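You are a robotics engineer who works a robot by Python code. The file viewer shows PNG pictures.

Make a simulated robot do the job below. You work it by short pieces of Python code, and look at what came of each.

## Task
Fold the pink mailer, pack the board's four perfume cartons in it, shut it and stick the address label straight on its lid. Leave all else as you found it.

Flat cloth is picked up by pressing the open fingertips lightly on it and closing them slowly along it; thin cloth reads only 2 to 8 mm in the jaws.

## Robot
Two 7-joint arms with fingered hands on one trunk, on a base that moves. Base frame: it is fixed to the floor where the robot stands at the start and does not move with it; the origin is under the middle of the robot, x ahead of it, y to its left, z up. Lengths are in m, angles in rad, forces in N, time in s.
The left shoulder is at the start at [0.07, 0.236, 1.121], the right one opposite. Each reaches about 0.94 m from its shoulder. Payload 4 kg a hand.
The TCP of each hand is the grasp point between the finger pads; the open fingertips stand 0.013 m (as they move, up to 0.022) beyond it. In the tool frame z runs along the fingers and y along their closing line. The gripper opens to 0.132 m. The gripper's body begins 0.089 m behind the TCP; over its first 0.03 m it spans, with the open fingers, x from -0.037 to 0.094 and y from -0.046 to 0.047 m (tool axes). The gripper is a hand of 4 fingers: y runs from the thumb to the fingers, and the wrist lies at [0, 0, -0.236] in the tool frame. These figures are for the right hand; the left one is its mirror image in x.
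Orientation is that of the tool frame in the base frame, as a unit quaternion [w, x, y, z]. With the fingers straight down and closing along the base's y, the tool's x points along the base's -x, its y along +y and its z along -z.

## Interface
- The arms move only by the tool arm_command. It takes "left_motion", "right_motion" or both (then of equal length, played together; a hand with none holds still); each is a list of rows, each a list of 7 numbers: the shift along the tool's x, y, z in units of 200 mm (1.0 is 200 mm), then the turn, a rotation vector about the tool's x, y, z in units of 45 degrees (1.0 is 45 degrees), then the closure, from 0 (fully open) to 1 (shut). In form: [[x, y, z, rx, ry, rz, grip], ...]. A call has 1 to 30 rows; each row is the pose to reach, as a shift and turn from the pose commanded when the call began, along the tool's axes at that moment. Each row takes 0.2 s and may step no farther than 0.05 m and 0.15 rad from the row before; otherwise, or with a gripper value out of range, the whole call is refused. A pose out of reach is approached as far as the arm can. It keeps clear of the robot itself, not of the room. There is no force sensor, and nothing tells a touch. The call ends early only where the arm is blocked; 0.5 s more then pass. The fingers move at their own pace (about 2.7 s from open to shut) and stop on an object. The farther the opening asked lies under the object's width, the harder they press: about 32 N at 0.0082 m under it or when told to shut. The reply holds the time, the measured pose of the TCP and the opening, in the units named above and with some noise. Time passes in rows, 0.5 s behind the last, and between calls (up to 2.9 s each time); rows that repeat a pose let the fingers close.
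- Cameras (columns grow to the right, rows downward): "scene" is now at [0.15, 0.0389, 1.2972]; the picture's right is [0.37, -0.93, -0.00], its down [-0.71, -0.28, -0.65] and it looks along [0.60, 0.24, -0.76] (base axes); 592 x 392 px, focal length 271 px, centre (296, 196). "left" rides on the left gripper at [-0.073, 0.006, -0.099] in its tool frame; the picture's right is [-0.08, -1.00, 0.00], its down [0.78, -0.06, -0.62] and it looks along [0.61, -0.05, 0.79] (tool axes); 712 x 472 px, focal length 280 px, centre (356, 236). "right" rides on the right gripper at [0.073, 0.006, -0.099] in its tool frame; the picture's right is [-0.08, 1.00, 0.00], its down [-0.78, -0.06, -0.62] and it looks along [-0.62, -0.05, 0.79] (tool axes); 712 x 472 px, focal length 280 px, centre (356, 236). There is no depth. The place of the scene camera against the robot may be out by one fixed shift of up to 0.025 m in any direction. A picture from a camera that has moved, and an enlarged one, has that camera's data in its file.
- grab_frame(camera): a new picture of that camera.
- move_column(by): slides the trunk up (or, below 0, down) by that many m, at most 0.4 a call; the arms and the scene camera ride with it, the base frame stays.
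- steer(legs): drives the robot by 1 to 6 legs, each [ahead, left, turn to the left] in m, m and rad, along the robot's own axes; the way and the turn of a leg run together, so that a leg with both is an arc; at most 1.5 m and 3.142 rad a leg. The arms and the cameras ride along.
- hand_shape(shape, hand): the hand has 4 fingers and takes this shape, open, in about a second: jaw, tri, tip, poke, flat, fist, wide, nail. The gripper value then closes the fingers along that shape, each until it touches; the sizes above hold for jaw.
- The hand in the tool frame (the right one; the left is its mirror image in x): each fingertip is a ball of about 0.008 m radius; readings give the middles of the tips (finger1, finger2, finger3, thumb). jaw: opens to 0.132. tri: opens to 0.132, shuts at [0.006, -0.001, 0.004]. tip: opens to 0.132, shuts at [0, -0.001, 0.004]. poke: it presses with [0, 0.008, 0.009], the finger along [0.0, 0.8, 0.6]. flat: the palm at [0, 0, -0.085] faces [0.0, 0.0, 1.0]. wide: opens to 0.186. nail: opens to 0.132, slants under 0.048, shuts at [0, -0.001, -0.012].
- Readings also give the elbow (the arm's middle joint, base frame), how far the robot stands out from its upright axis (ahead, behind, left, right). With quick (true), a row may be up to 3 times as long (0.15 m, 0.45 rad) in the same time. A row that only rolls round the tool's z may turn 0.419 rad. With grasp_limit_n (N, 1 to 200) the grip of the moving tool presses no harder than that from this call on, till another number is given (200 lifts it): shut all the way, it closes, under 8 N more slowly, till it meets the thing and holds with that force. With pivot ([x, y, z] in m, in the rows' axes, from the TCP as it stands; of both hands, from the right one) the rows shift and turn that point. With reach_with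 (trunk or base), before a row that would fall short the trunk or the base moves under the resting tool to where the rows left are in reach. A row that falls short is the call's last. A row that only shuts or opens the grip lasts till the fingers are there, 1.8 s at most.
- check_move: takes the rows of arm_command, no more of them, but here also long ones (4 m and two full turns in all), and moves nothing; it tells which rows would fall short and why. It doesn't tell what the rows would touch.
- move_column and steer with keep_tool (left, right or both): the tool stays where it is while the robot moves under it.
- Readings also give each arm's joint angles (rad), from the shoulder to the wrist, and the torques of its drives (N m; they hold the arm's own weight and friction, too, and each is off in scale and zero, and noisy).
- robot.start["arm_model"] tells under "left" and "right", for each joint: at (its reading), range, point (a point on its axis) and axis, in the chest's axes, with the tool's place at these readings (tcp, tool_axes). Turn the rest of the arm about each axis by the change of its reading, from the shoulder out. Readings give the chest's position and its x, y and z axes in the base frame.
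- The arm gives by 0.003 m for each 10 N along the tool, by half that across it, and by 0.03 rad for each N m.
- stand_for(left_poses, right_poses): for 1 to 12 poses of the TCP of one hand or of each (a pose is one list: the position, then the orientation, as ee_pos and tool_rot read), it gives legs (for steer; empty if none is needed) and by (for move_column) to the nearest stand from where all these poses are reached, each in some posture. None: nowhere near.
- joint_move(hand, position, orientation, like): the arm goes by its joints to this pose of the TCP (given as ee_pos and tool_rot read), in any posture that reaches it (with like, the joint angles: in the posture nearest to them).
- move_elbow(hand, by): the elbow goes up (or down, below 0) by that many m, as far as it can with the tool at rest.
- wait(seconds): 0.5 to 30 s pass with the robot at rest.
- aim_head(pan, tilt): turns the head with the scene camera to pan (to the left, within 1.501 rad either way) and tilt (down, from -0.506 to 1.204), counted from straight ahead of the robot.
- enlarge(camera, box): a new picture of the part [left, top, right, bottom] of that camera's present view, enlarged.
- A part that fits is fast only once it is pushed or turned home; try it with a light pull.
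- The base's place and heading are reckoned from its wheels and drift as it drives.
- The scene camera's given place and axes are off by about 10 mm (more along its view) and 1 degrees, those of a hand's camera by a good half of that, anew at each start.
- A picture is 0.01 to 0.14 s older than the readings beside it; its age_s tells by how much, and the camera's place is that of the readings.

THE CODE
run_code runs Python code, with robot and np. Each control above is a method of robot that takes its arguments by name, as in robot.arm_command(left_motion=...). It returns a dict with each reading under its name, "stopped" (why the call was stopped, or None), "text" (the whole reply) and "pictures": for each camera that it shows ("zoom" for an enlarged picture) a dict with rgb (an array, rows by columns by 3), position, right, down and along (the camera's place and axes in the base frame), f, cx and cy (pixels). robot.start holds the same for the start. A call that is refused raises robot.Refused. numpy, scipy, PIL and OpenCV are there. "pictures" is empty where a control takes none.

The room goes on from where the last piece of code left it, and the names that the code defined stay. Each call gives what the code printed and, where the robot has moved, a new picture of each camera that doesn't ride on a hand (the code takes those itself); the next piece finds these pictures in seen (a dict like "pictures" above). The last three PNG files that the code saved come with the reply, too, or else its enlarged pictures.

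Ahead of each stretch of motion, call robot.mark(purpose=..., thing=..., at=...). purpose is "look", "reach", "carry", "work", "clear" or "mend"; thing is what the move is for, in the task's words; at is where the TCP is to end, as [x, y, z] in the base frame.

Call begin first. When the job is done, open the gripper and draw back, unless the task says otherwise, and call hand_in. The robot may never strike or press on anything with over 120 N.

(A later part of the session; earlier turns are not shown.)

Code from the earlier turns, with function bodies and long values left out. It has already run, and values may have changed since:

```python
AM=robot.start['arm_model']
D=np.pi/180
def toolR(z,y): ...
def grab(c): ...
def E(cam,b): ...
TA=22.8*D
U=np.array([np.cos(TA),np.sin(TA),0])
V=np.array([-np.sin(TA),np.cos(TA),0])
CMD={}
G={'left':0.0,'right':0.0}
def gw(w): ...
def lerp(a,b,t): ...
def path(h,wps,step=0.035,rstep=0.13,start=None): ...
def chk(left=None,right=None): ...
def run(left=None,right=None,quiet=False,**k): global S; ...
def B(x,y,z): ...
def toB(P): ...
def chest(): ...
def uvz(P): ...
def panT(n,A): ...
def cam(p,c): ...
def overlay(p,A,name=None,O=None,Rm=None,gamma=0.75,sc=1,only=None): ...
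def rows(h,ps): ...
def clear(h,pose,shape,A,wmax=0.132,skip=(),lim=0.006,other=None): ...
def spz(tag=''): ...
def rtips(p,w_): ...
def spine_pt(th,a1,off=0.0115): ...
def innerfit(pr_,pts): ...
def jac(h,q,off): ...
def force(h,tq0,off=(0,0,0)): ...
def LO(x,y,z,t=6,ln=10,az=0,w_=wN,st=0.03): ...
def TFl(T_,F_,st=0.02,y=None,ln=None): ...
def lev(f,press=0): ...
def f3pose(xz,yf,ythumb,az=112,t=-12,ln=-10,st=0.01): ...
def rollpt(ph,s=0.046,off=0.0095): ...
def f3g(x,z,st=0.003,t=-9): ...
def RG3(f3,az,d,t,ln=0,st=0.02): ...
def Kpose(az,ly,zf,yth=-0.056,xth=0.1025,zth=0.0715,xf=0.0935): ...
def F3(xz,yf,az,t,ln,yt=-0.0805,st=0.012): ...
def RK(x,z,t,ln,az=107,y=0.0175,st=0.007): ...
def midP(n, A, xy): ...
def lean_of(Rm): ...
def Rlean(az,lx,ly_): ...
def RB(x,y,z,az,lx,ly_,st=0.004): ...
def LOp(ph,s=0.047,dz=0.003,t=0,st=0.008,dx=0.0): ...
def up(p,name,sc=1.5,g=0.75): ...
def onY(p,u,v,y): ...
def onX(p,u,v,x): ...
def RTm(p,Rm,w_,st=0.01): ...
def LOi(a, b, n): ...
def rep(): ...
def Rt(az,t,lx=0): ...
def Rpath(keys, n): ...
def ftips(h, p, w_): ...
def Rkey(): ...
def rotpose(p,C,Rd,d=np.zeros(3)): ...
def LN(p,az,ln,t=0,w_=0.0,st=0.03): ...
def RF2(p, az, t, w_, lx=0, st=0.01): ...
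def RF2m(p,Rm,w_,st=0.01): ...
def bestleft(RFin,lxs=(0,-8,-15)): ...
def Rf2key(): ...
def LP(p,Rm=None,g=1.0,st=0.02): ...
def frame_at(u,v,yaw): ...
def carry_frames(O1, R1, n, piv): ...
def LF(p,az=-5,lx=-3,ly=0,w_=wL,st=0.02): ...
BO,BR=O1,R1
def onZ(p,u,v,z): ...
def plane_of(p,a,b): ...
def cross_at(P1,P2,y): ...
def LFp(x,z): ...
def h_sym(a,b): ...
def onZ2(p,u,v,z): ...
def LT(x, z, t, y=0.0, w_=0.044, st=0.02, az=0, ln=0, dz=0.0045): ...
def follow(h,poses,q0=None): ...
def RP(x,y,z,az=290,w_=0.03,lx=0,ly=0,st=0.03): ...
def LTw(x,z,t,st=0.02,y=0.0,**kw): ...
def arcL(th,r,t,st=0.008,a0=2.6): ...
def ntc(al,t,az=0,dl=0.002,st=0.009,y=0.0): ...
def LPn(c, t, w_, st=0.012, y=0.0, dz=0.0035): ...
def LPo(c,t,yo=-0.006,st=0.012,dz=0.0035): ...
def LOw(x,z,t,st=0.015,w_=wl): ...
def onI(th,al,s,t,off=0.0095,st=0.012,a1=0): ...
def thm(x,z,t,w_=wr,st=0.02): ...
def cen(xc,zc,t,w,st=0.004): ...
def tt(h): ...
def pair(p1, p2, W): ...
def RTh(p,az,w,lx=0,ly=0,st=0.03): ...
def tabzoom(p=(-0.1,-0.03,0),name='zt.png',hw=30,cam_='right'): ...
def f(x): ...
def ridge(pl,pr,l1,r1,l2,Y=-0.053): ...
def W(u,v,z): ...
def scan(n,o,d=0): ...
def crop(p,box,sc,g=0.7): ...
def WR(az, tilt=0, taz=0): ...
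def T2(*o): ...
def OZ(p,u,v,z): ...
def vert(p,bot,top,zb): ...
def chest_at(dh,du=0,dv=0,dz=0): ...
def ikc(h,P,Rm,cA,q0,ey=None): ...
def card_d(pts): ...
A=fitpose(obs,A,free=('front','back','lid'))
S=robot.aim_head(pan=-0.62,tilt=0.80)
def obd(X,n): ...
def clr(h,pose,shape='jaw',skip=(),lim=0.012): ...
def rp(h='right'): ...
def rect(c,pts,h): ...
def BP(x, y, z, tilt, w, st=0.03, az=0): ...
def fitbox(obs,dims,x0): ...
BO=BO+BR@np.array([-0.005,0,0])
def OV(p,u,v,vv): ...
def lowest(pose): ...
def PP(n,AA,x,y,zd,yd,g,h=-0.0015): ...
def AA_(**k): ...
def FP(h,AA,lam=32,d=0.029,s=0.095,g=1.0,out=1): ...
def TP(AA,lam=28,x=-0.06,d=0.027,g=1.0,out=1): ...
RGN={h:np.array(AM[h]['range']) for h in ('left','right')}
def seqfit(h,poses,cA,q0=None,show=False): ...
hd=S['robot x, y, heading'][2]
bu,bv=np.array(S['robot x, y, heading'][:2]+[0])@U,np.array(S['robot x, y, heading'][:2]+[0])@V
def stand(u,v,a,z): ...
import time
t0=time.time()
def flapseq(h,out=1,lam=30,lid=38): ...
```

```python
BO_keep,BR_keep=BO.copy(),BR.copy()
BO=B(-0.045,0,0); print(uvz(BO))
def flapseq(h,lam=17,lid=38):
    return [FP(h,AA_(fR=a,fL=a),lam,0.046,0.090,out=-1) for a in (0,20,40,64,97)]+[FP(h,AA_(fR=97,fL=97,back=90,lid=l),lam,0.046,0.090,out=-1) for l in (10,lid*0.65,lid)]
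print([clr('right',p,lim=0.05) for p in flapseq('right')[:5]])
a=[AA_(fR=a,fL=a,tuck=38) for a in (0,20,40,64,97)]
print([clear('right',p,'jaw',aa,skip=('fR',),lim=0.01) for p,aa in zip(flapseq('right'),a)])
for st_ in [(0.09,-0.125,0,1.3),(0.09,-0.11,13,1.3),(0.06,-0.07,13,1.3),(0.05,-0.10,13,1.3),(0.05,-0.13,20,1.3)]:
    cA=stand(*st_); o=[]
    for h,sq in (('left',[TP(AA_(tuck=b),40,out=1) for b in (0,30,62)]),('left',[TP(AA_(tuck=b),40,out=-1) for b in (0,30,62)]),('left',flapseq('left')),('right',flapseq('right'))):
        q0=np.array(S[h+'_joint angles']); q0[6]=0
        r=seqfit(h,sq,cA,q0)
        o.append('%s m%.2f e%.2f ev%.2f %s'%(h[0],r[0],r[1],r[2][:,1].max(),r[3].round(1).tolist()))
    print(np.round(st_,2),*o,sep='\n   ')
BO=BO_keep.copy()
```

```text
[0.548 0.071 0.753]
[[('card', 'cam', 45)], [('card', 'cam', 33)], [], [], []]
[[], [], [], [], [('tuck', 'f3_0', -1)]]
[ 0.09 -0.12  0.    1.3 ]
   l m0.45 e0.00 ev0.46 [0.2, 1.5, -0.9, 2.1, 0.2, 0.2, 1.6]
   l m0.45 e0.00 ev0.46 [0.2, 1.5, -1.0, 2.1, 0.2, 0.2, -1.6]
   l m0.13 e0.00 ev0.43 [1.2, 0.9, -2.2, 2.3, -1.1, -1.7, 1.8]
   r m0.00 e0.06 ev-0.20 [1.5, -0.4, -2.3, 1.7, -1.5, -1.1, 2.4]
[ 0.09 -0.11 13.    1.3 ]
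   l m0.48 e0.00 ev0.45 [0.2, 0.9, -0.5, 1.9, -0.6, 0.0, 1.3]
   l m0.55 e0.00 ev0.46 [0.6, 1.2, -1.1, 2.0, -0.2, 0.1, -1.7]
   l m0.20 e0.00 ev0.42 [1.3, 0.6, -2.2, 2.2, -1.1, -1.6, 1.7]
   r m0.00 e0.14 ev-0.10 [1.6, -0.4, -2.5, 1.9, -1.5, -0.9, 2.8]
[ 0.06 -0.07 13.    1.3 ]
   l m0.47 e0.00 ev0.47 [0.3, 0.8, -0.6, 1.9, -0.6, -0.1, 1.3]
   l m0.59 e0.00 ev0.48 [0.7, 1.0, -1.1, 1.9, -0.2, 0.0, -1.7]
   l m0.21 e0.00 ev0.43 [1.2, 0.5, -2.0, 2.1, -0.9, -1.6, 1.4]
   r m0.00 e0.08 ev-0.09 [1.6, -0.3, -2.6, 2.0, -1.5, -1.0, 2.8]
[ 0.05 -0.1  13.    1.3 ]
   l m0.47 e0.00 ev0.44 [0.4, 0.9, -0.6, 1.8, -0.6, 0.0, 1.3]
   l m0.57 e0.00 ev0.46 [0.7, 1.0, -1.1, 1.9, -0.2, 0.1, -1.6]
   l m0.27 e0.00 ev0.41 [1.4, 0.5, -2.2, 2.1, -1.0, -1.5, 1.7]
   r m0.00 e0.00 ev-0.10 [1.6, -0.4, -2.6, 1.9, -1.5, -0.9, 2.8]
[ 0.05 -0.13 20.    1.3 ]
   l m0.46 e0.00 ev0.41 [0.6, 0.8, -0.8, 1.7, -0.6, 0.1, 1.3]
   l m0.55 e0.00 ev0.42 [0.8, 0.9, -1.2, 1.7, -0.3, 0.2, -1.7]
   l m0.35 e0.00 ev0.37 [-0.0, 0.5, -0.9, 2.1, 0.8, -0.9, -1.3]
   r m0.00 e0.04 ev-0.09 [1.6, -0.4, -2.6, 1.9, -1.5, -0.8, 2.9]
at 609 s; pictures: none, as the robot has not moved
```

```python
BO=BO_keep+BR@np.array([-0.045,0,0])
def lift(p,d,g=None): return (p[0]-p[1][:,2]*d,p[1],p[2] if g is None else g)
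def chkl(h,seq):
    t=robot.check_move(**{h+'_motion':rows(h,seq)})['text']; print(h,t[:700])
for out in (1,-1):
    tq=[TP(AA_(tuck=b),40,out=out) for b in (0,30,62)]
    fl=flapseq('left')
    chkl('left',[lift(tq[0],0.06)]+tq+[lift(tq[-1],0.06),lift(fl[0],0.08)]+fl)
fr=flapseq('right')
chkl('right',[(B(0.08,-0.03,0.25),CMD['right'][1],1),lift(fr[0],0.1)]+fr)
cA=chest()
for h,sq in (('left',[TP(AA_(tuck=b),40,out=1) for b in (0,30,62)]),('left',[TP(AA_(tuck=b),40,out=-1) for b in (0,30,62)]),('left',flapseq('left')),('right',flapseq('right'))):
    q0=np.array(S[h+'_joint angles']); q0[6]=0; print(h); seqfit(h,sq,cA,q0,show=True)
BO=BO_keep.copy()
```

```text
left every row is in reach
left fingertips at the last pose, as now bent (base frame): [[0.452, 0.244, 0.856], [0.432, 0.306, 0.861], [0.47, 0.263, 0.894], [0.373, 0.371, 0.856]]
left every row is in reach
left fingertips at the last pose, as now bent (base frame): [[0.452, 0.244, 0.856], [0.432, 0.306, 0.861], [0.47, 0.263, 0.894], [0.373, 0.371, 0.856]]
right right hand would fall short: row 10 (row 10: joint 2, 3, 5, 7 at its end (1 is at the shoulder); short by 0.01 m and 0.105 rad; another posture of the arm reaches the last pose; with reach_with the robot looks for a place from which the rows are in reach)
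right fingertips at the last pose, as now bent (base frame): [[0.47, 0.236, 0.844], [0.483, 0.242, 0.862], [0.495, 0.247, 0.882], [0.541, 0.14, 0.854]]
left
[ 1.54  0.14 -2.06  0.64 -0.91  1.23  2.13] err 0.0000 0.000 elb [0.316 0.25  1.271] wr [0.606 0.336 1.126]
[ 1.28  0.59 -1.45  1.3  -0.85  0.51  1.84] err 0.0000 0.000 elb [0.193 0.346 1.212] wr [0.515 0.314 1.115]
[ 0.83  0.73 -1.06  1.57 -0.62  0.28  1.32] err 0.0000 0.000 elb [0.1   0.342 1.12 ] wr [0.439 0.297 1.053]
left
[ 1.55  0.17 -2.07  0.71 -0.84  1.21 -0.94] err 0.0000 0.000 elb [0.309 0.26  1.275] wr [0.604 0.335 1.126]
[ 1.31  0.6  -1.51  1.32 -0.8   0.52 -1.27] err 0.0000 0.000 elb [0.191 0.349 1.219] wr [0.514 0.314 1.114]
[ 0.96  0.78 -1.29  1.59 -0.45  0.33 -1.72] err 0.0000 0.000 elb [0.103 0.357 1.149] wr [0.438 0.296 1.051]
left
[ 1.61  0.01 -2.32  0.64 -1.06  0.92 -1.09] err 0.0000 0.000 elb [0.337 0.217 1.286] wr [0.612 0.304 1.133]
[ 1.62  0.25 -2.03  1.01 -1.09  0.52 -0.68] err 0.0000 0.000 elb [0.293 0.28  1.299] wr [0.575 0.289 1.138]
[ 1.62  0.37 -1.94  1.27 -1.06  0.29 -0.23] err 0.0000 0.000 elb [0.264 0.309 1.301] wr [0.546 0.261 1.142]
[ 1.64  0.39 -1.92  1.46 -1.06  0.09  0.31] err 0.0000 0.000 elb [0.257 0.314 1.307] wr [0.526 0.218 1.146]
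[ 1.7   0.25 -2.01  1.52 -1.1  -0.01  1.06] err 0.0000 0.000 elb [0.291 0.279 1.328] wr [0.529 0.152 1.147]
[ 1.52  0.49 -1.86  1.89 -1.05 -0.56  1.1 ] err 0.0000 0.000 elb [0.231 0.334 1.27 ] wr [0.431 0.129 1.111]
[ 0.68  0.69 -1.14  2.05 -0.72 -1.11  0.25] err 0.0000 0.000 elb [0.087 0.318 1.081] wr [0.364 0.113 1.058]
[ 0.16  0.63 -1.01  2.06  0.43 -0.89 -0.97] err 0.0000 0.000 elb [-0.011  0.239  1.007] wr [0.315 0.102 0.997]
right
[ 1.58  0.75 -1.87  1.59 -1.05  0.23 -0.35] err 0.0000 0.000 elb [ 0.629 -0.387  1.29 ] wr [ 0.709 -0.11   1.133]
[ 1.58  0.79 -1.84  1.75 -1.04  0.05  0.08] err 0.0000 0.000 elb [ 0.627 -0.401  1.289] wr [ 0.668 -0.112  1.138]
[ 1.61  0.76 -1.88  1.86 -1.06 -0.08  0.55] err 0.0000 0.000 elb [ 0.629 -0.389  1.297] wr [ 0.63  -0.101  1.142]
[ 1.69  0.62 -1.97  1.9  -1.1  -0.16  1.13] err 0.0000 0.000 elb [ 0.63  -0.343  1.32 ] wr [ 0.592 -0.07   1.146]
[ 1.79  0.35 -2.11  1.79 -1.14 -0.05  1.86] err 0.0000 0.000 elb [ 0.612 -0.253  1.354] wr [ 0.567 -0.009  1.147]
[ 1.81  0.16 -2.23  2.01 -1.2  -0.41  2.28] err 0.0000 0.000 elb [ 0.588 -0.194  1.358] wr [ 0.469 -0.032  1.111]
[ 1.76 -0.18 -2.4   2.03 -1.35 -0.59  2.76] err 0.0000 0.000 elb [ 0.524 -0.102  1.336] wr [ 0.401 -0.048  1.058]
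[ 1.65 -0.4  -2.55  1.93 -1.47 -0.6   3.  ] err 0.0082 0.080 elb [ 0.468 -0.055  1.294] wr [ 0.37  -0.051  1.01 ]
at 609 s; pictures: scene
```

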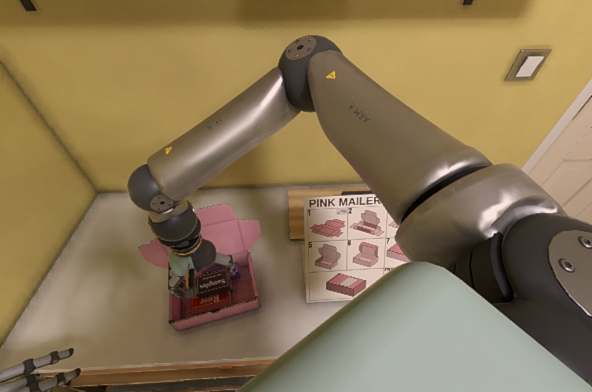

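```python
robot.mark(purpose='work',thing='pink mailer (slide it clear of the card)',at=B(-0.064,0.006,0.056).tolist())
ps=path('right',[BP(-0.010,0.002,0.085,3,0.125,0.03),BP(-0.011,0.006,0.056,3,0.125,0.015),BP(-0.064,0.006,0.056,3,0.125,0.014)])
print([clear('right',po,'jaw',A) for po in ps[:5]])
run(right=ps,grasp_limit_n=200); rep()
q=grab('right'); 
overlay(cam(q,'r'),A,'r.png',O=B(-0.045,0,0),sc=1.5)
```

```text
[[], [], [], [], []]
t 611.1 chest [0.1629, -0.1318, 1.2963]
left box [-0.3377 -0.1829  0.1265] err(box)mm [-0.  -1.2 -0.2] rot [ 0.002 -0.     0.   ] w 0.0702 elb uvz [0.007 0.396 1.285]
   q [1.557, 1.164, -1.906, 1.967, -1.119, -0.035, 0.915] tq [13.6, 0.5, 8.75, 0.91, 0.22, 0.25, -0.03]
right box [-0.0657  0.005   0.0574] err(box)mm [-1.7 -1.   1.4] rot [ 0.005  0.001 -0.001] w 0.1255 elb uvz [ 0.568 -0.154  1.268]
   q [1.541, 0.037, -2.119, 1.36, -1.03, 0.023, 1.688] tq [22.13, 0.1, 7.56, 0.95, 0.07, -0.09, 0.22]
L [[-0.2399, -0.1584, 0.1554], [-0.2999, -0.1636, 0.1304], [-0.2603, -0.1172, 0.1562], [-0.3766, -0.2035, 0.117]]
R [[-0.1359, -0.0178, 0.0501], [-0.1355, 0.0055, 0.0514], [-0.1359, 0.0289, 0.0522], [0.0074, 0.0054, 0.0546]]
FR (array([-1.9,  0.2,  7.7]), array([ 0.6,  0.8, -0.4,  0.2,  0.2,  0.2, -0.1])) FL (array([ 1.1,  1.2, -3.2]), array([-1.6, -1.1,  1.4, -1.4, -0.2,  0.3,  0. ]))
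at 611 s; pictures: scene, r.png
```

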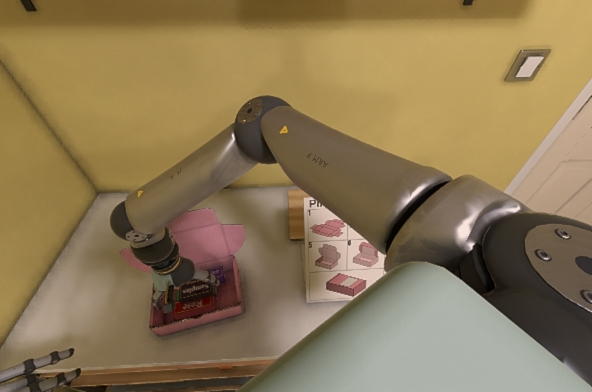

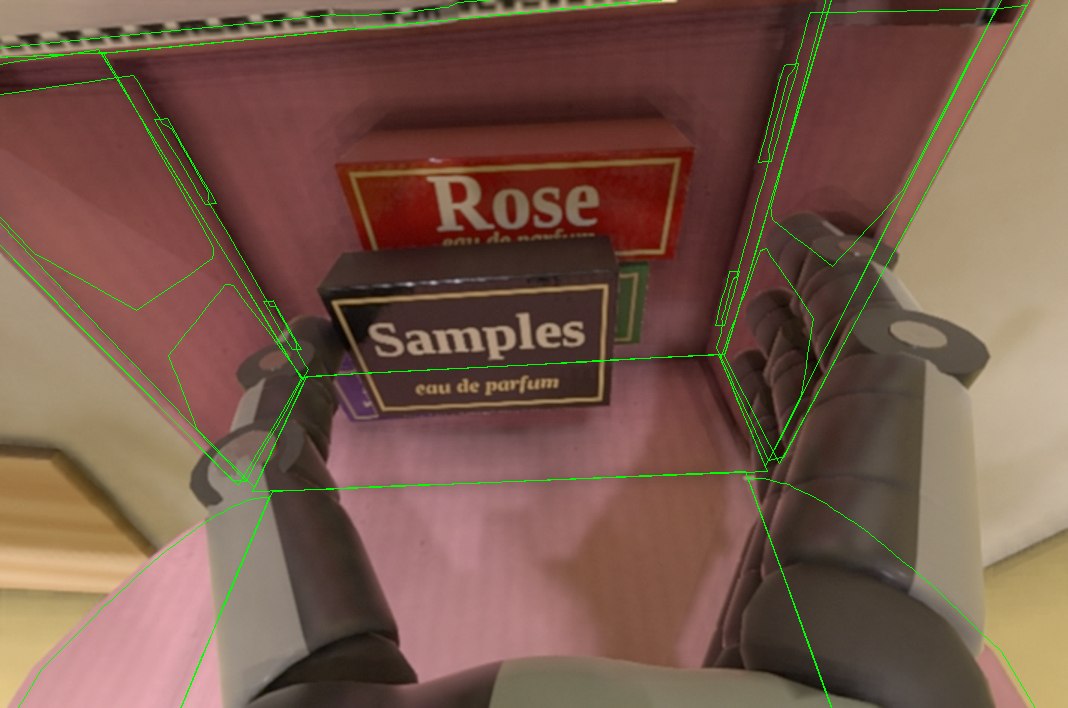

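```python
BO=BO_keep+BR@np.array([-0.045,0,0])
LAMT=33
tq0=TP(AA_(tuck=0),LAMT,-0.058,0.043,out=-1)
fr0=FP('right',AA_(fR=0),17,0.046,0.090,out=-1)
preT=lift(tq0,0.062,gw(0.05)); preR=lift(fr0,0.075,gw(0.05))
print(toB(preT[0]),toB(preR[0]))
psR=path('right',[BP(-0.014,0.004,0.085,3,0.125,0.02),BP(0.0,-0.01,0.14,3,0.11,0.04),(B(0.11,0.0,0.245),lerp(BP(0,0,0,3,0.1)[:3],preR,0.7)[1],gw(0.06),0.04),(preR[0],preR[1],preR[2],0.035)],rstep=0.14)
L0=(CMD['left'][0],CMD['left'][1],0.0)
psL=path('left',[(B(-0.22,-0.02,0.25),lerp(L0,preT,0.65)[1],gw(0.08),0.04),(preT[0],preT[1],preT[2],0.035)],start=L0,rstep=0.14)
print(len(psR),len(psL))
n=max(len(psR),len(psL)); 
def pad(ps,n): return ps+[ps[-1]]*(n-len(ps))
for i,(a,b) in enumerate(zip(pad(psR,n),pad(psL,n))):
    print(i,toB(a[0]).round(3),clear('right',a,'jaw',A,other=('left',b,'jaw',0.132),lim=0.01),clr('right',a,lim=0.03),clear('left',b,'jaw',A,lim=0.012))
chk(left=psL,right=psR)
```

```text
[-0.1138  0.1018  0.2714] [0.1656 0.0962 0.2266]
16 16
0 [-0.016  0.005  0.07 ] [('sL', 'f1_2', 6), ('iL', 'f1_2', 4)] [] []
1 [-0.014  0.004  0.085] [] [] []
2 [-0.007 -0.003  0.113] [] [] []
3 [ 0.   -0.01  0.14] [] [] []
4 [ 0.014 -0.009  0.153] [] [] []
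5 [ 0.028 -0.007  0.166] [] [] []
6 [ 0.041 -0.006  0.179] [] [] []
7 [ 0.055 -0.005  0.192] [] [] []
8 [ 0.069 -0.004  0.206] [] [] []
9 [ 0.082 -0.002  0.219] [] [] []
10 [ 0.096 -0.001  0.232] [] [] []
11 [ 0.11  -0.     0.245] [] [] []
12 [0.124 0.024 0.24 ] [] [] []
13 [0.138 0.048 0.236] [] [] []
14 [0.152 0.072 0.231] [] [] []
15 [0.166 0.096 0.227] [] [] []
every row is in reach
left fingertips at the last pose, as now bent (base frame): [[0.395, 0.388, 1.024], [0.459, 0.402, 1.027], [0.413, 0.371, 1.063], [0.529, 0.455, 1.017]]
right fingertips at the last pose, as now bent (base frame): [[0.606, 0.143, 0.977], [0.593, 0.161, 0.983], [0.581, 0.18, 0.99], [0.709, 0.244, 0.969]]
at 611 s; pictures: scene
```

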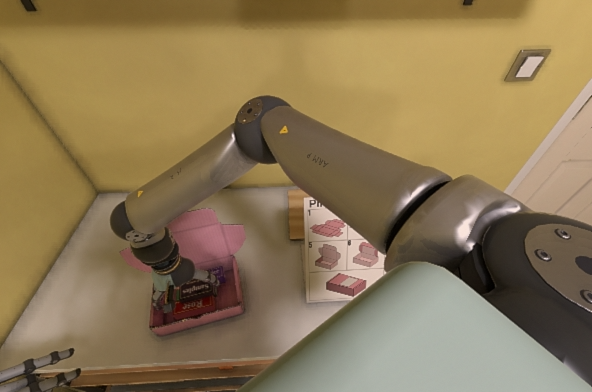

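```python
robot.mark(purpose='reach',thing='mailer lid tuck flap and right lid flap',at=tq0[0].tolist())
S=robot.hand_shape(shape='jaw',hand='left'); G['left']=0.0
run(left=psL,right=psR,grasp_limit_n=200)
lT=grab('left'); rT=grab('right')
overlay(cam(lT,'l'),A,'l.png',sc=1.5); overlay(cam(rT,'r'),A,'r.png',sc=1.5)
```

```text
t 616.4 chest [0.1657, -0.1326, 1.2962]
left box [-0.1137  0.102   0.2722] err(box)mm [0.1 0.2 0.8] rot [ 0.    -0.004  0.002] w 0.049 elb uvz [0.284 0.286 1.291]
   q [1.604, 0.265, -2.149, 0.7, -0.595, 1.421, -0.77] tq [24.76, 1.01, 5.78, -3.56, 0.58, 0.93, -0.03]
right box [0.1643 0.0958 0.2277] err(box)mm [-1.3 -0.4  1. ] rot [-0.003  0.005  0.003] w 0.0496 elb uvz [ 0.614 -0.403  1.381]
   q [1.953, 0.761, -2.203, 1.702, -0.909, 0.429, -0.236] tq [20.35, -3.34, 8.34, -0.19, 0.26, 0.24, 0.38]
at 616 s; pictures: scene, l.png, r.png
```

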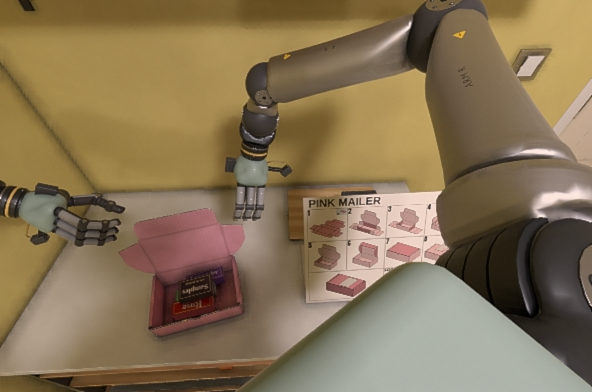

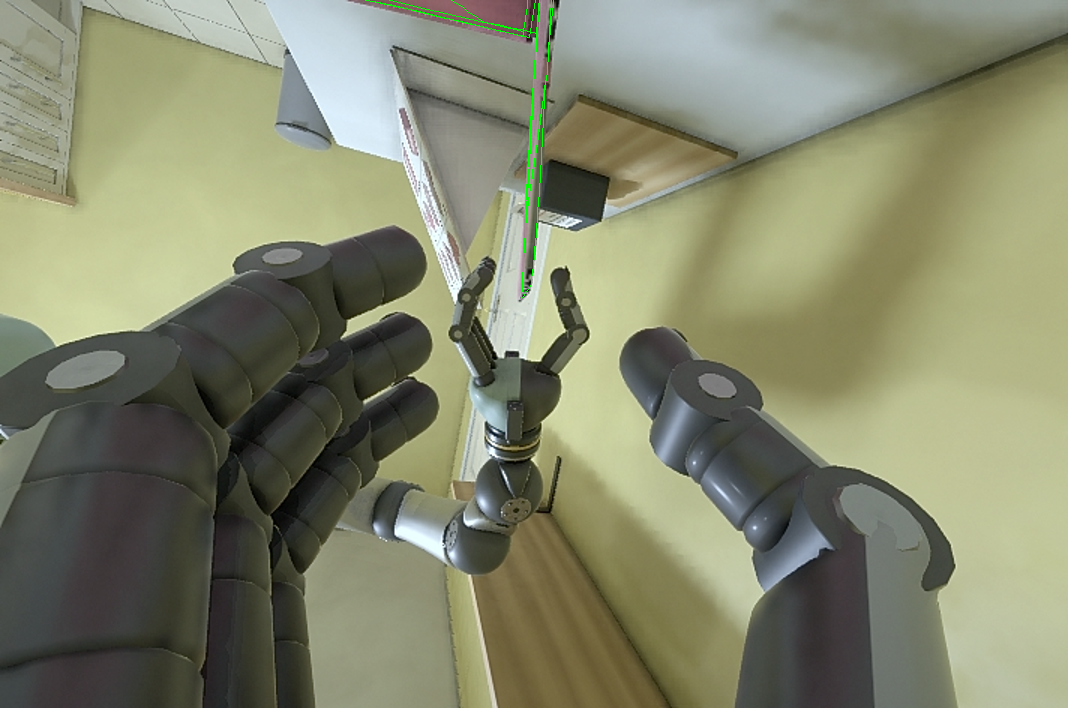

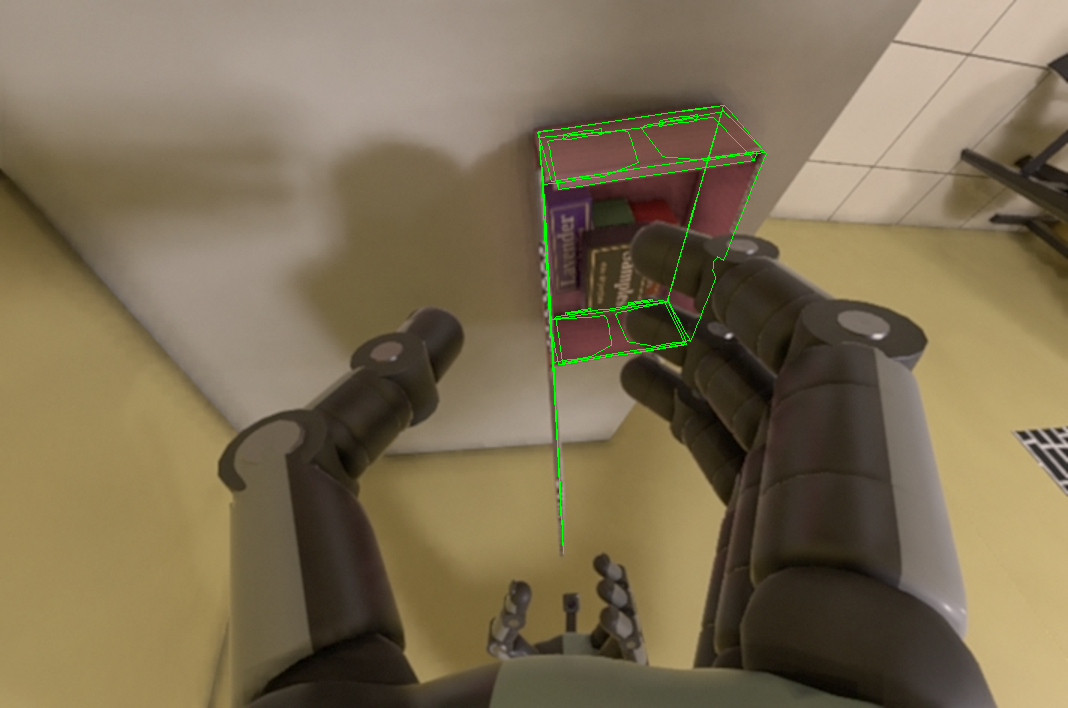

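```python
ps=path('left',[(tq0[0],tq0[1],gw(0.022),0.018)])+[(tq0[0],tq0[1],g) for g in (0.9,1.0,1.0,1.0)]
run(left=ps,quiet=True); print(S['left_grip_width'],tt('left'))
robot.mark(purpose='work',thing='mailer lid tuck flap (fold)',at=TP(AA_(tuck=60),LAMT,-0.058,0.043,out=-1)[0].tolist())
ps=[TP(AA_(tuck=b),LAMT,-0.058,0.043,out=-1) for b in np.arange(5,41,5)]
run(left=ps); print(tt('left'))
l=grab('left'); r=grab('right')
overlay(cam(l,'l'),AA_(tuck=40),'l.png',sc=1.5); overlay(cam(r,'r'),AA_(tuck=40),'r.png',sc=1.5)
```

```text
0.0001 [[-0.0224  0.0071  0.0047]
 [ 0.0001  0.0065  0.0052]
 [ 0.0228  0.0072  0.0041]
 [-0.0006 -0.0068  0.0034]]
t 622.9 chest [0.1641, -0.1337, 1.2949]
left box [-0.0631  0.0657  0.2327] err(box)mm [-1.3 -1.6  1.4] rot [-0.007 -0.     0.003] w 0.0001 elb uvz [0.161 0.366 1.251]
   q [1.447, 0.698, -1.864, 1.464, -0.291, 0.653, -1.147] tq [19.12, 2.01, 9.3, -0.17, 1.21, -0.03, -0.33]
right box [0.1642 0.0956 0.2278] err(box)mm [-1.5 -0.7  1.1] rot [-0.003  0.005  0.003] w 0.0496 elb uvz [ 0.617 -0.401  1.38 ]
   q [1.951, 0.759, -2.203, 1.696, -0.909, 0.431, -0.237] tq [18.93, -3.33, 8.07, -0.4, 0.26, 0.23, 0.14]
[[-0.0227  0.0093  0.0047]
 [ 0.0001  0.0065  0.0052]
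 [ 0.023   0.005   0.004 ]
 [ 0.0005 -0.0087  0.0031]]
at 623 s; pictures: scene, l.png, r.png
```

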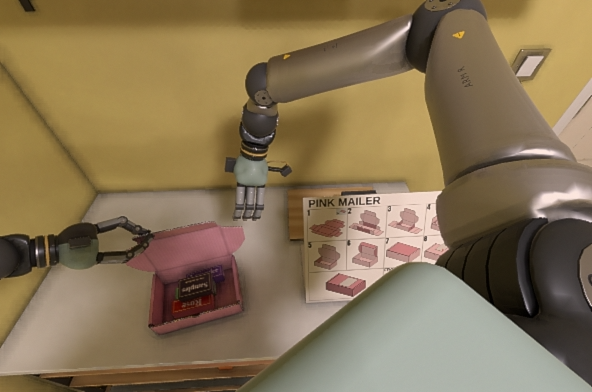

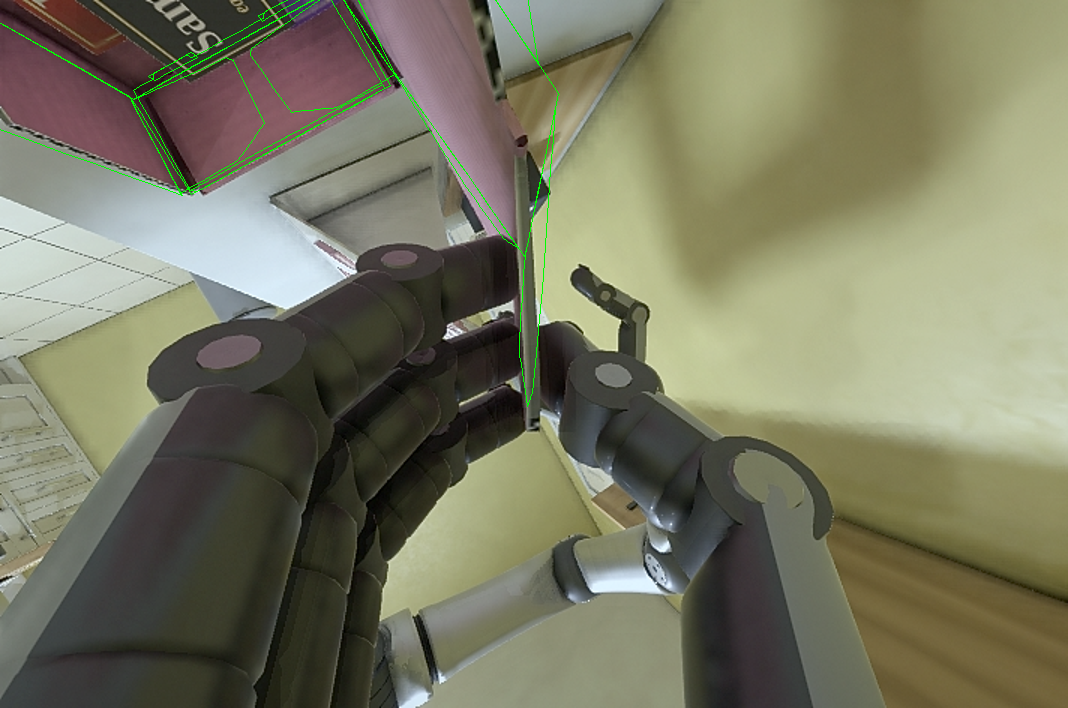

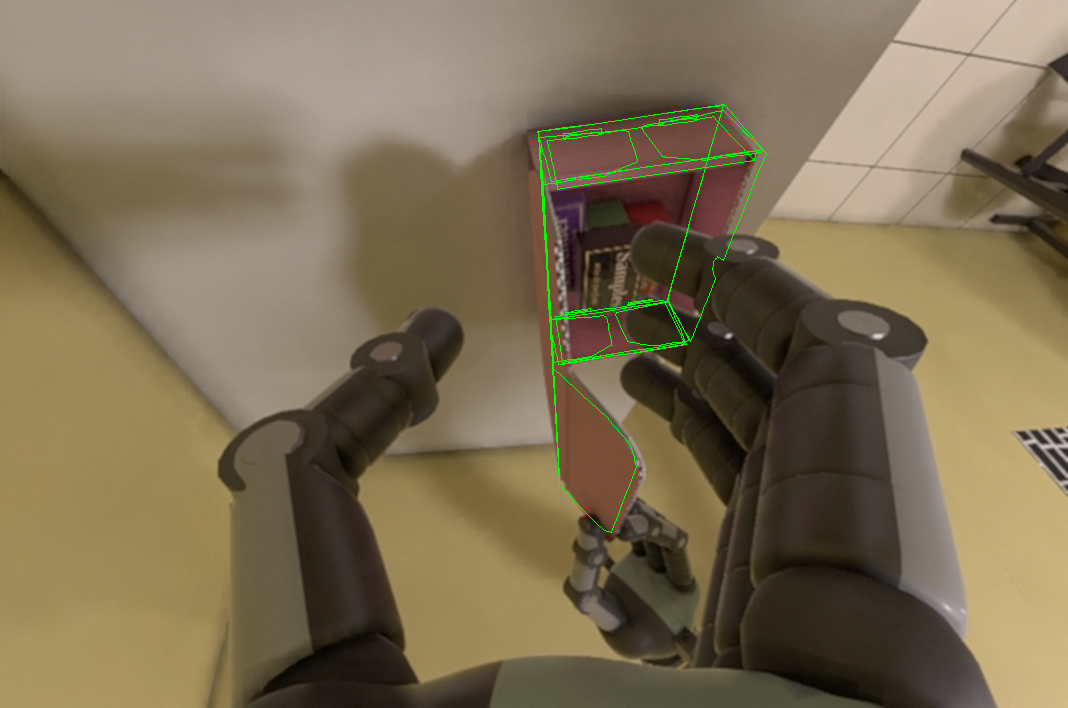

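```python
ps=[TP(AA_(tuck=b),LAMT,-0.058,0.043,out=-1) for b in np.arange(46,71,6)]
run(left=ps); print(tt('left'))
l=grab('left'); r=grab('right')
overlay(cam(l,'l'),AA_(tuck=70),'l.png',sc=1.5); overlay(cam(r,'r'),AA_(tuck=70),'r.png',sc=1.5)
```

```text
t 624.4 chest [0.1638, -0.1337, 1.2949]
left box [-0.0634  0.0484  0.2165] err(box)mm [-1.6 -3.   2.5] rot [ 0.004 -0.    -0.002] w 0.0001 elb uvz [0.113 0.374 1.205]
   q [1.253, 0.81, -1.864, 1.578, 0.087, 0.534, -1.595] tq [15.87, 3.9, 6.61, 0.65, 0.58, -0.28, -0.12]
right box [0.164  0.0956 0.2278] err(box)mm [-1.6 -0.7  1.1] rot [-0.003  0.005  0.003] w 0.0496 elb uvz [ 0.617 -0.404  1.381]
   q [1.951, 0.757, -2.203, 1.695, -0.909, 0.431, -0.237] tq [19.54, -2.82, 8.25, -1.18, 0.39, 0.33, 0.24]
[[-0.0234  0.0079  0.0053]
 [ 0.0001  0.0065  0.0052]
 [ 0.0229  0.0057  0.0032]
 [ 0.0005 -0.0087  0.0031]]
at 624 s; pictures: scene, l.png, r.png
```

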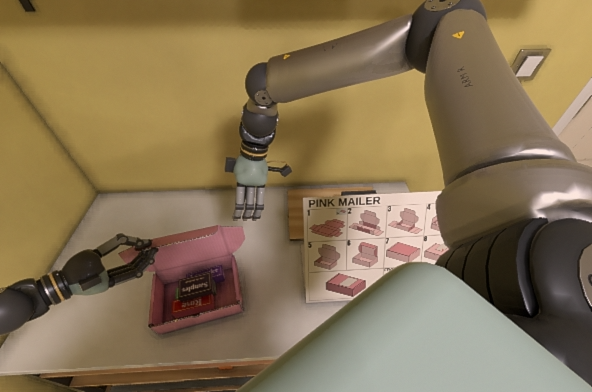

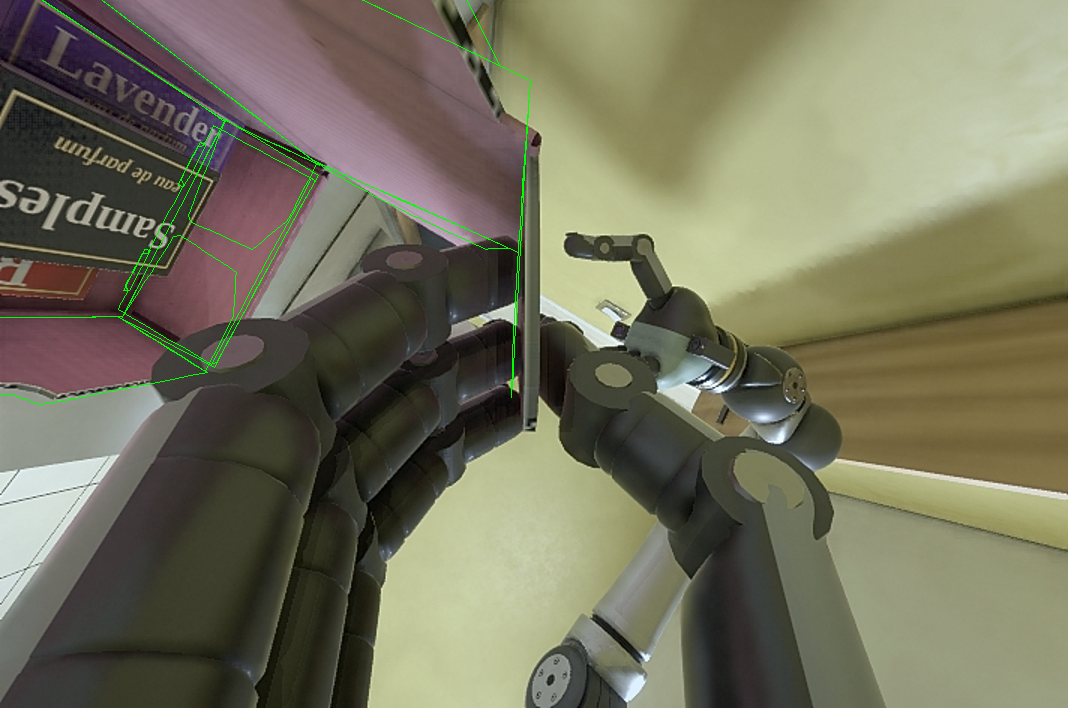

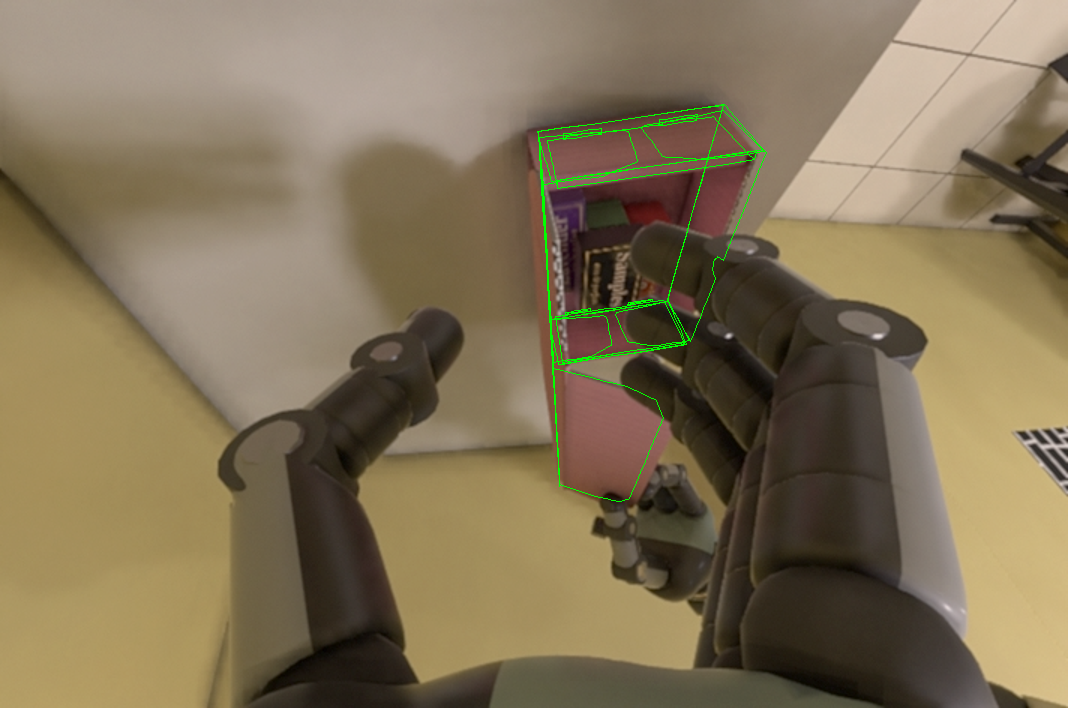

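```python
fl0=FP('left',AA_(fL=0),17,0.046,0.090,out=-1); preL=lift(fl0,0.075,gw(0.05))
t45=TP(AA_(tuck=45),LAMT,-0.058,0.043,out=-1)
ps=[TP(AA_(tuck=b),LAMT,-0.058,0.043,g,out=-1) for b,g in ((63,0.95),(56,0.89),(50,0.83),(45,0.77))]
w1=lift(t45,0.066,gw(0.04))
ps+=path('left',[(w1[0],w1[1],w1[2],0.025),(preL[0],preL[1],preL[2],0.025)],start=ps[-1])
for po in ps: print(toB(po[0]).round(3),clear('left',po,'jaw',AA_(tuck=38,back=89),lim=0.008))
chk(left=ps)
```

```text
[-0.062  0.054  0.219] [('lid', 'f1_2', 1), ('tuck', 'f1_2', -2)]
[-0.062  0.058  0.223] [('lid', 'f1_2', 3), ('tuck', 'f1_2', -1)]
[-0.062  0.061  0.227] [('lid', 'f1_2', 5), ('tuck', 'f1_2', 1)]
[-0.062  0.064  0.229] [('tuck', 'f1_2', 3)]
[-0.08   0.057  0.238] [('tuck', 'f1_2', 5)]
[-0.099  0.049  0.248] []
[-0.117  0.042  0.257] []
[-0.123  0.049  0.254] []
[-0.129  0.056  0.25 ] []
[-0.135  0.062  0.246] []
[-0.141  0.069  0.242] []
[-0.147  0.076  0.238] []
[-0.154  0.083  0.234] []
[-0.16   0.089  0.23 ] []
[-0.166  0.096  0.227] []
every row is in reach
left fingertips at the last pose, as now bent (base frame): [[0.437, 0.48, 0.969], [0.452, 0.463, 0.975], [0.466, 0.447, 0.983], [0.464, 0.473, 0.976]]
at 624 s; pictures: scene
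```

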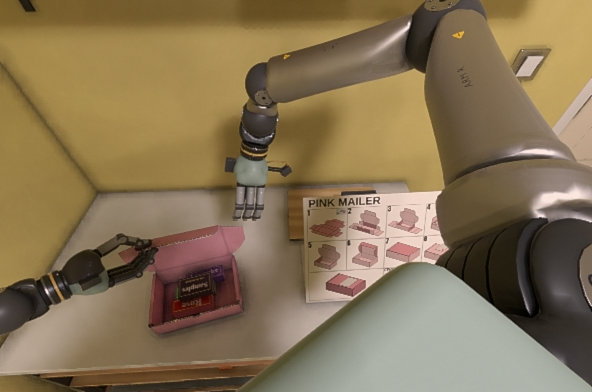

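```python
robot.mark(purpose='reach',thing='mailer lid side flaps',at=fl0[0].tolist())
ps=ps[:4]+[(t45[0],t45[1],0.71)]+ps[4:]
run(left=ps)
lF=grab('left'); rF=grab('right')
overlay(cam(lF,'l'),AA_(tuck=38),'l.png',sc=2); overlay(cam(rF,'r'),AA_(tuck=38),'r.png',sc=2)
```

```text
t 629.5 chest [0.1655, -0.1323, 1.2985]
left box [-0.1672  0.095   0.2245] err(box)mm [-1.6 -1.2 -2.2] rot [0.003 0.003 0.001] w 0.0498 elb uvz [0.324 0.225 1.339]
   q [1.766, 0.047, -2.414, 0.747, -1.021, 1.038, -1.037] tq [24.73, 1.72, 4.31, -5.12, 0.06, 0.45, -0.03]
right box [0.1647 0.0959 0.2275] err(box)mm [-1.  -0.3  0.8] rot [-0.003  0.005  0.003] w 0.0496 elb uvz [ 0.614 -0.403  1.382]
   q [1.95, 0.761, -2.204, 1.7, -0.908, 0.426, -0.237] tq [20.36, -2.06, 8.56, -0.65, 0.26, 0.23, 0.2]
at 630 s; pictures: scene, l.png, r.png
```

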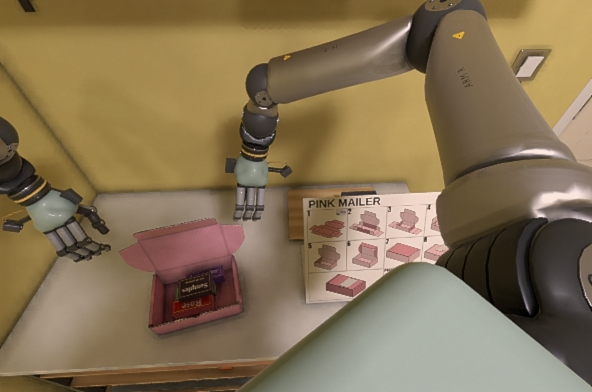

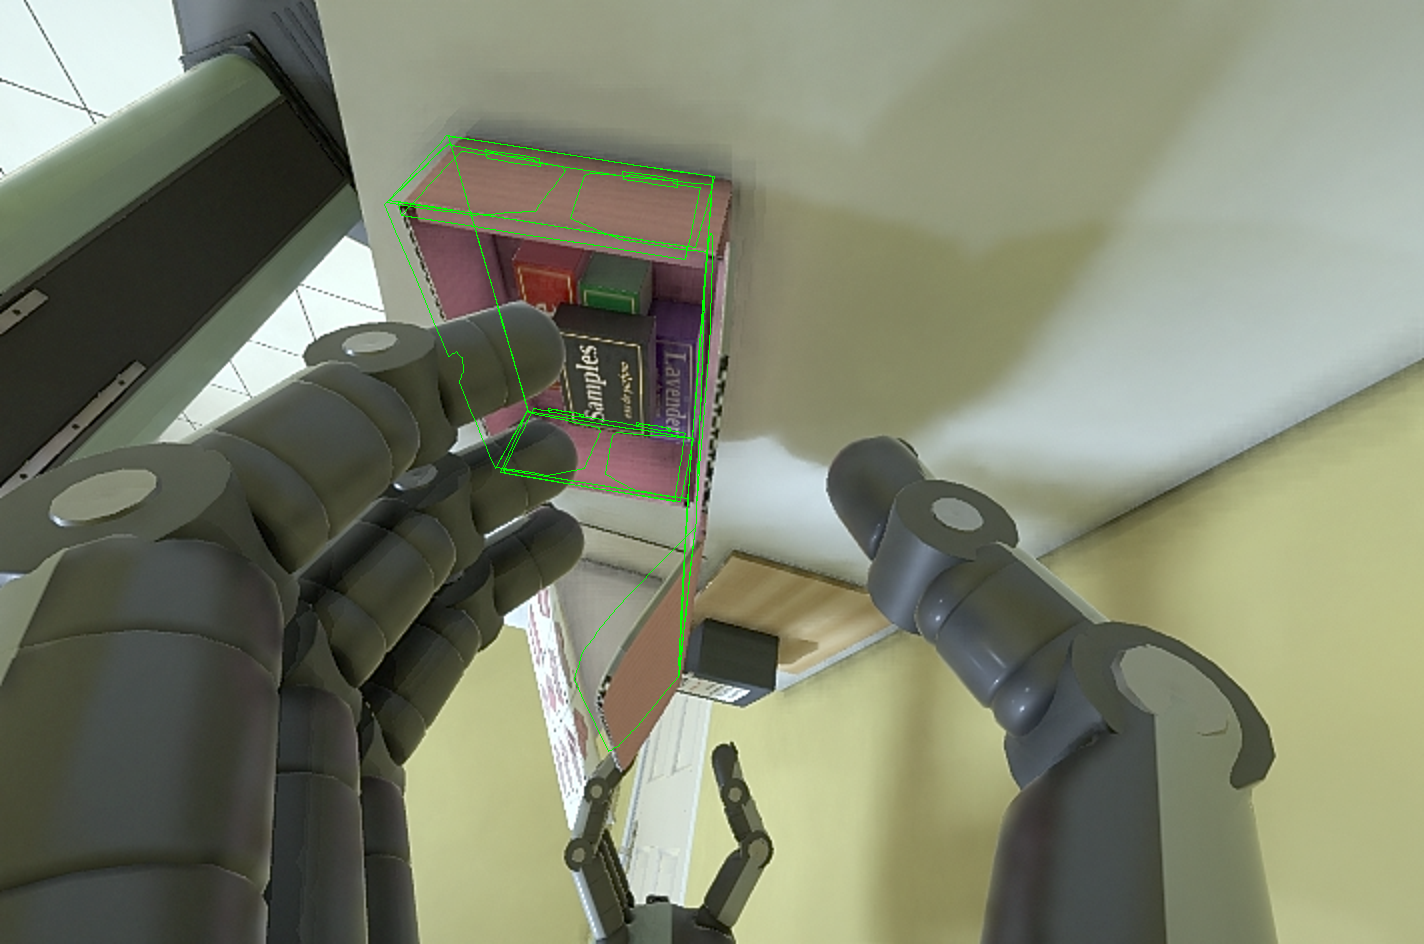

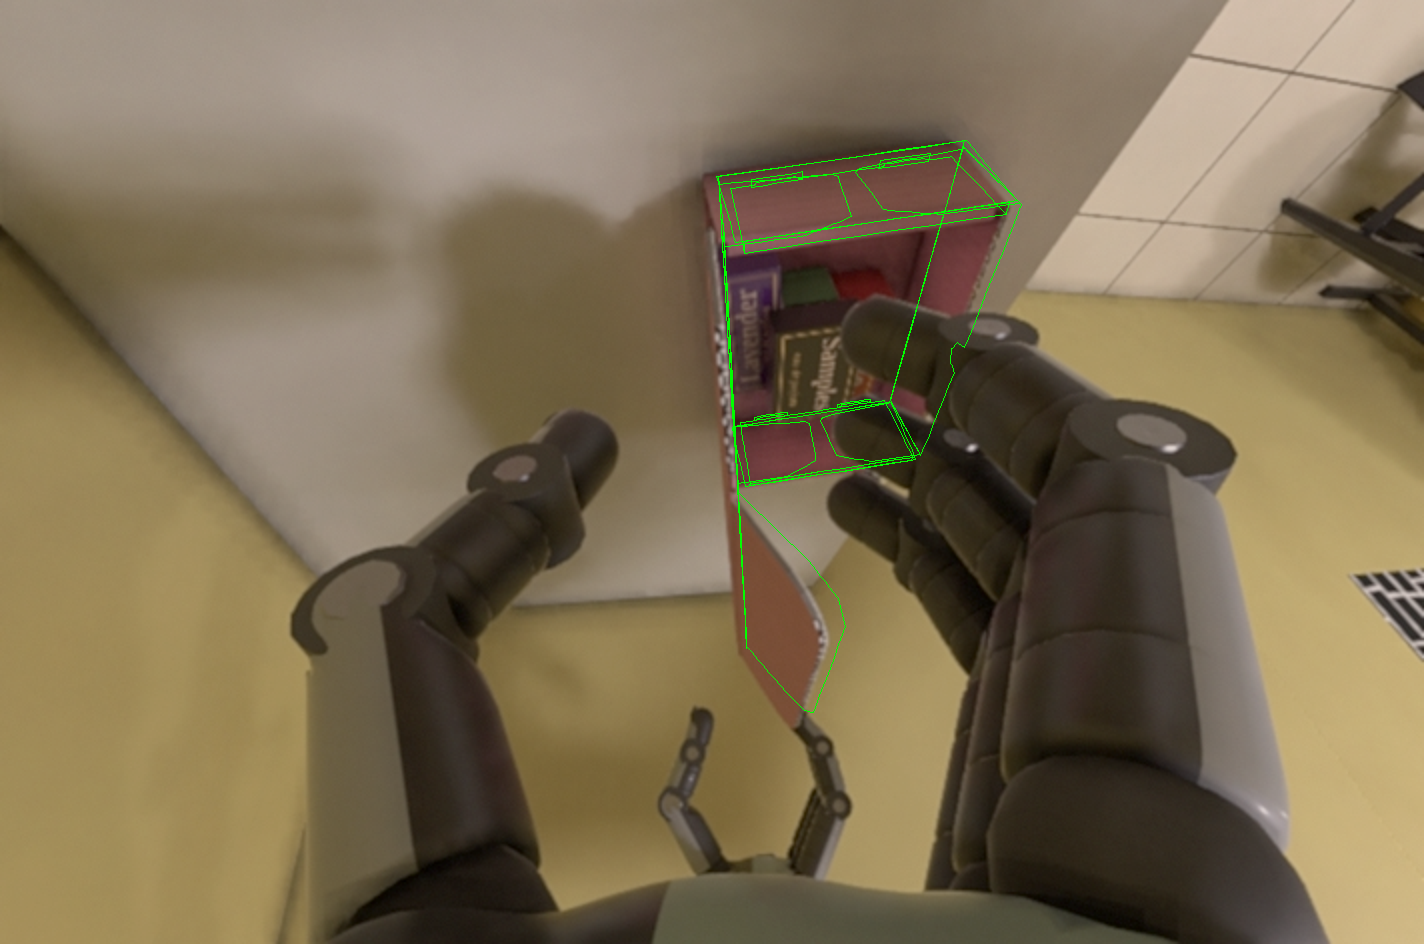

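```python
zl=E('left',[180,50,390,290]); zr=E('right',[330,50,540,290])
print(zl['rgb'].shape)
O2=B(0,0.006,0); A2=AA_(tuck=30,back=86.5,front=86)
overlay(cam(zl,'l'),A2,'l.png',O=O2,sc=2,only=('front','back','lid','fL','fR','oL','oR','tuck')); overlay(cam(zr,'r'),A2,'r.png',O=O2,sc=2,only=('front','back','lid','fL','fR','oL','oR','tuck'))
```

```text
(472, 712, 3)
at 630 s; pictures: l.png, r.png
```

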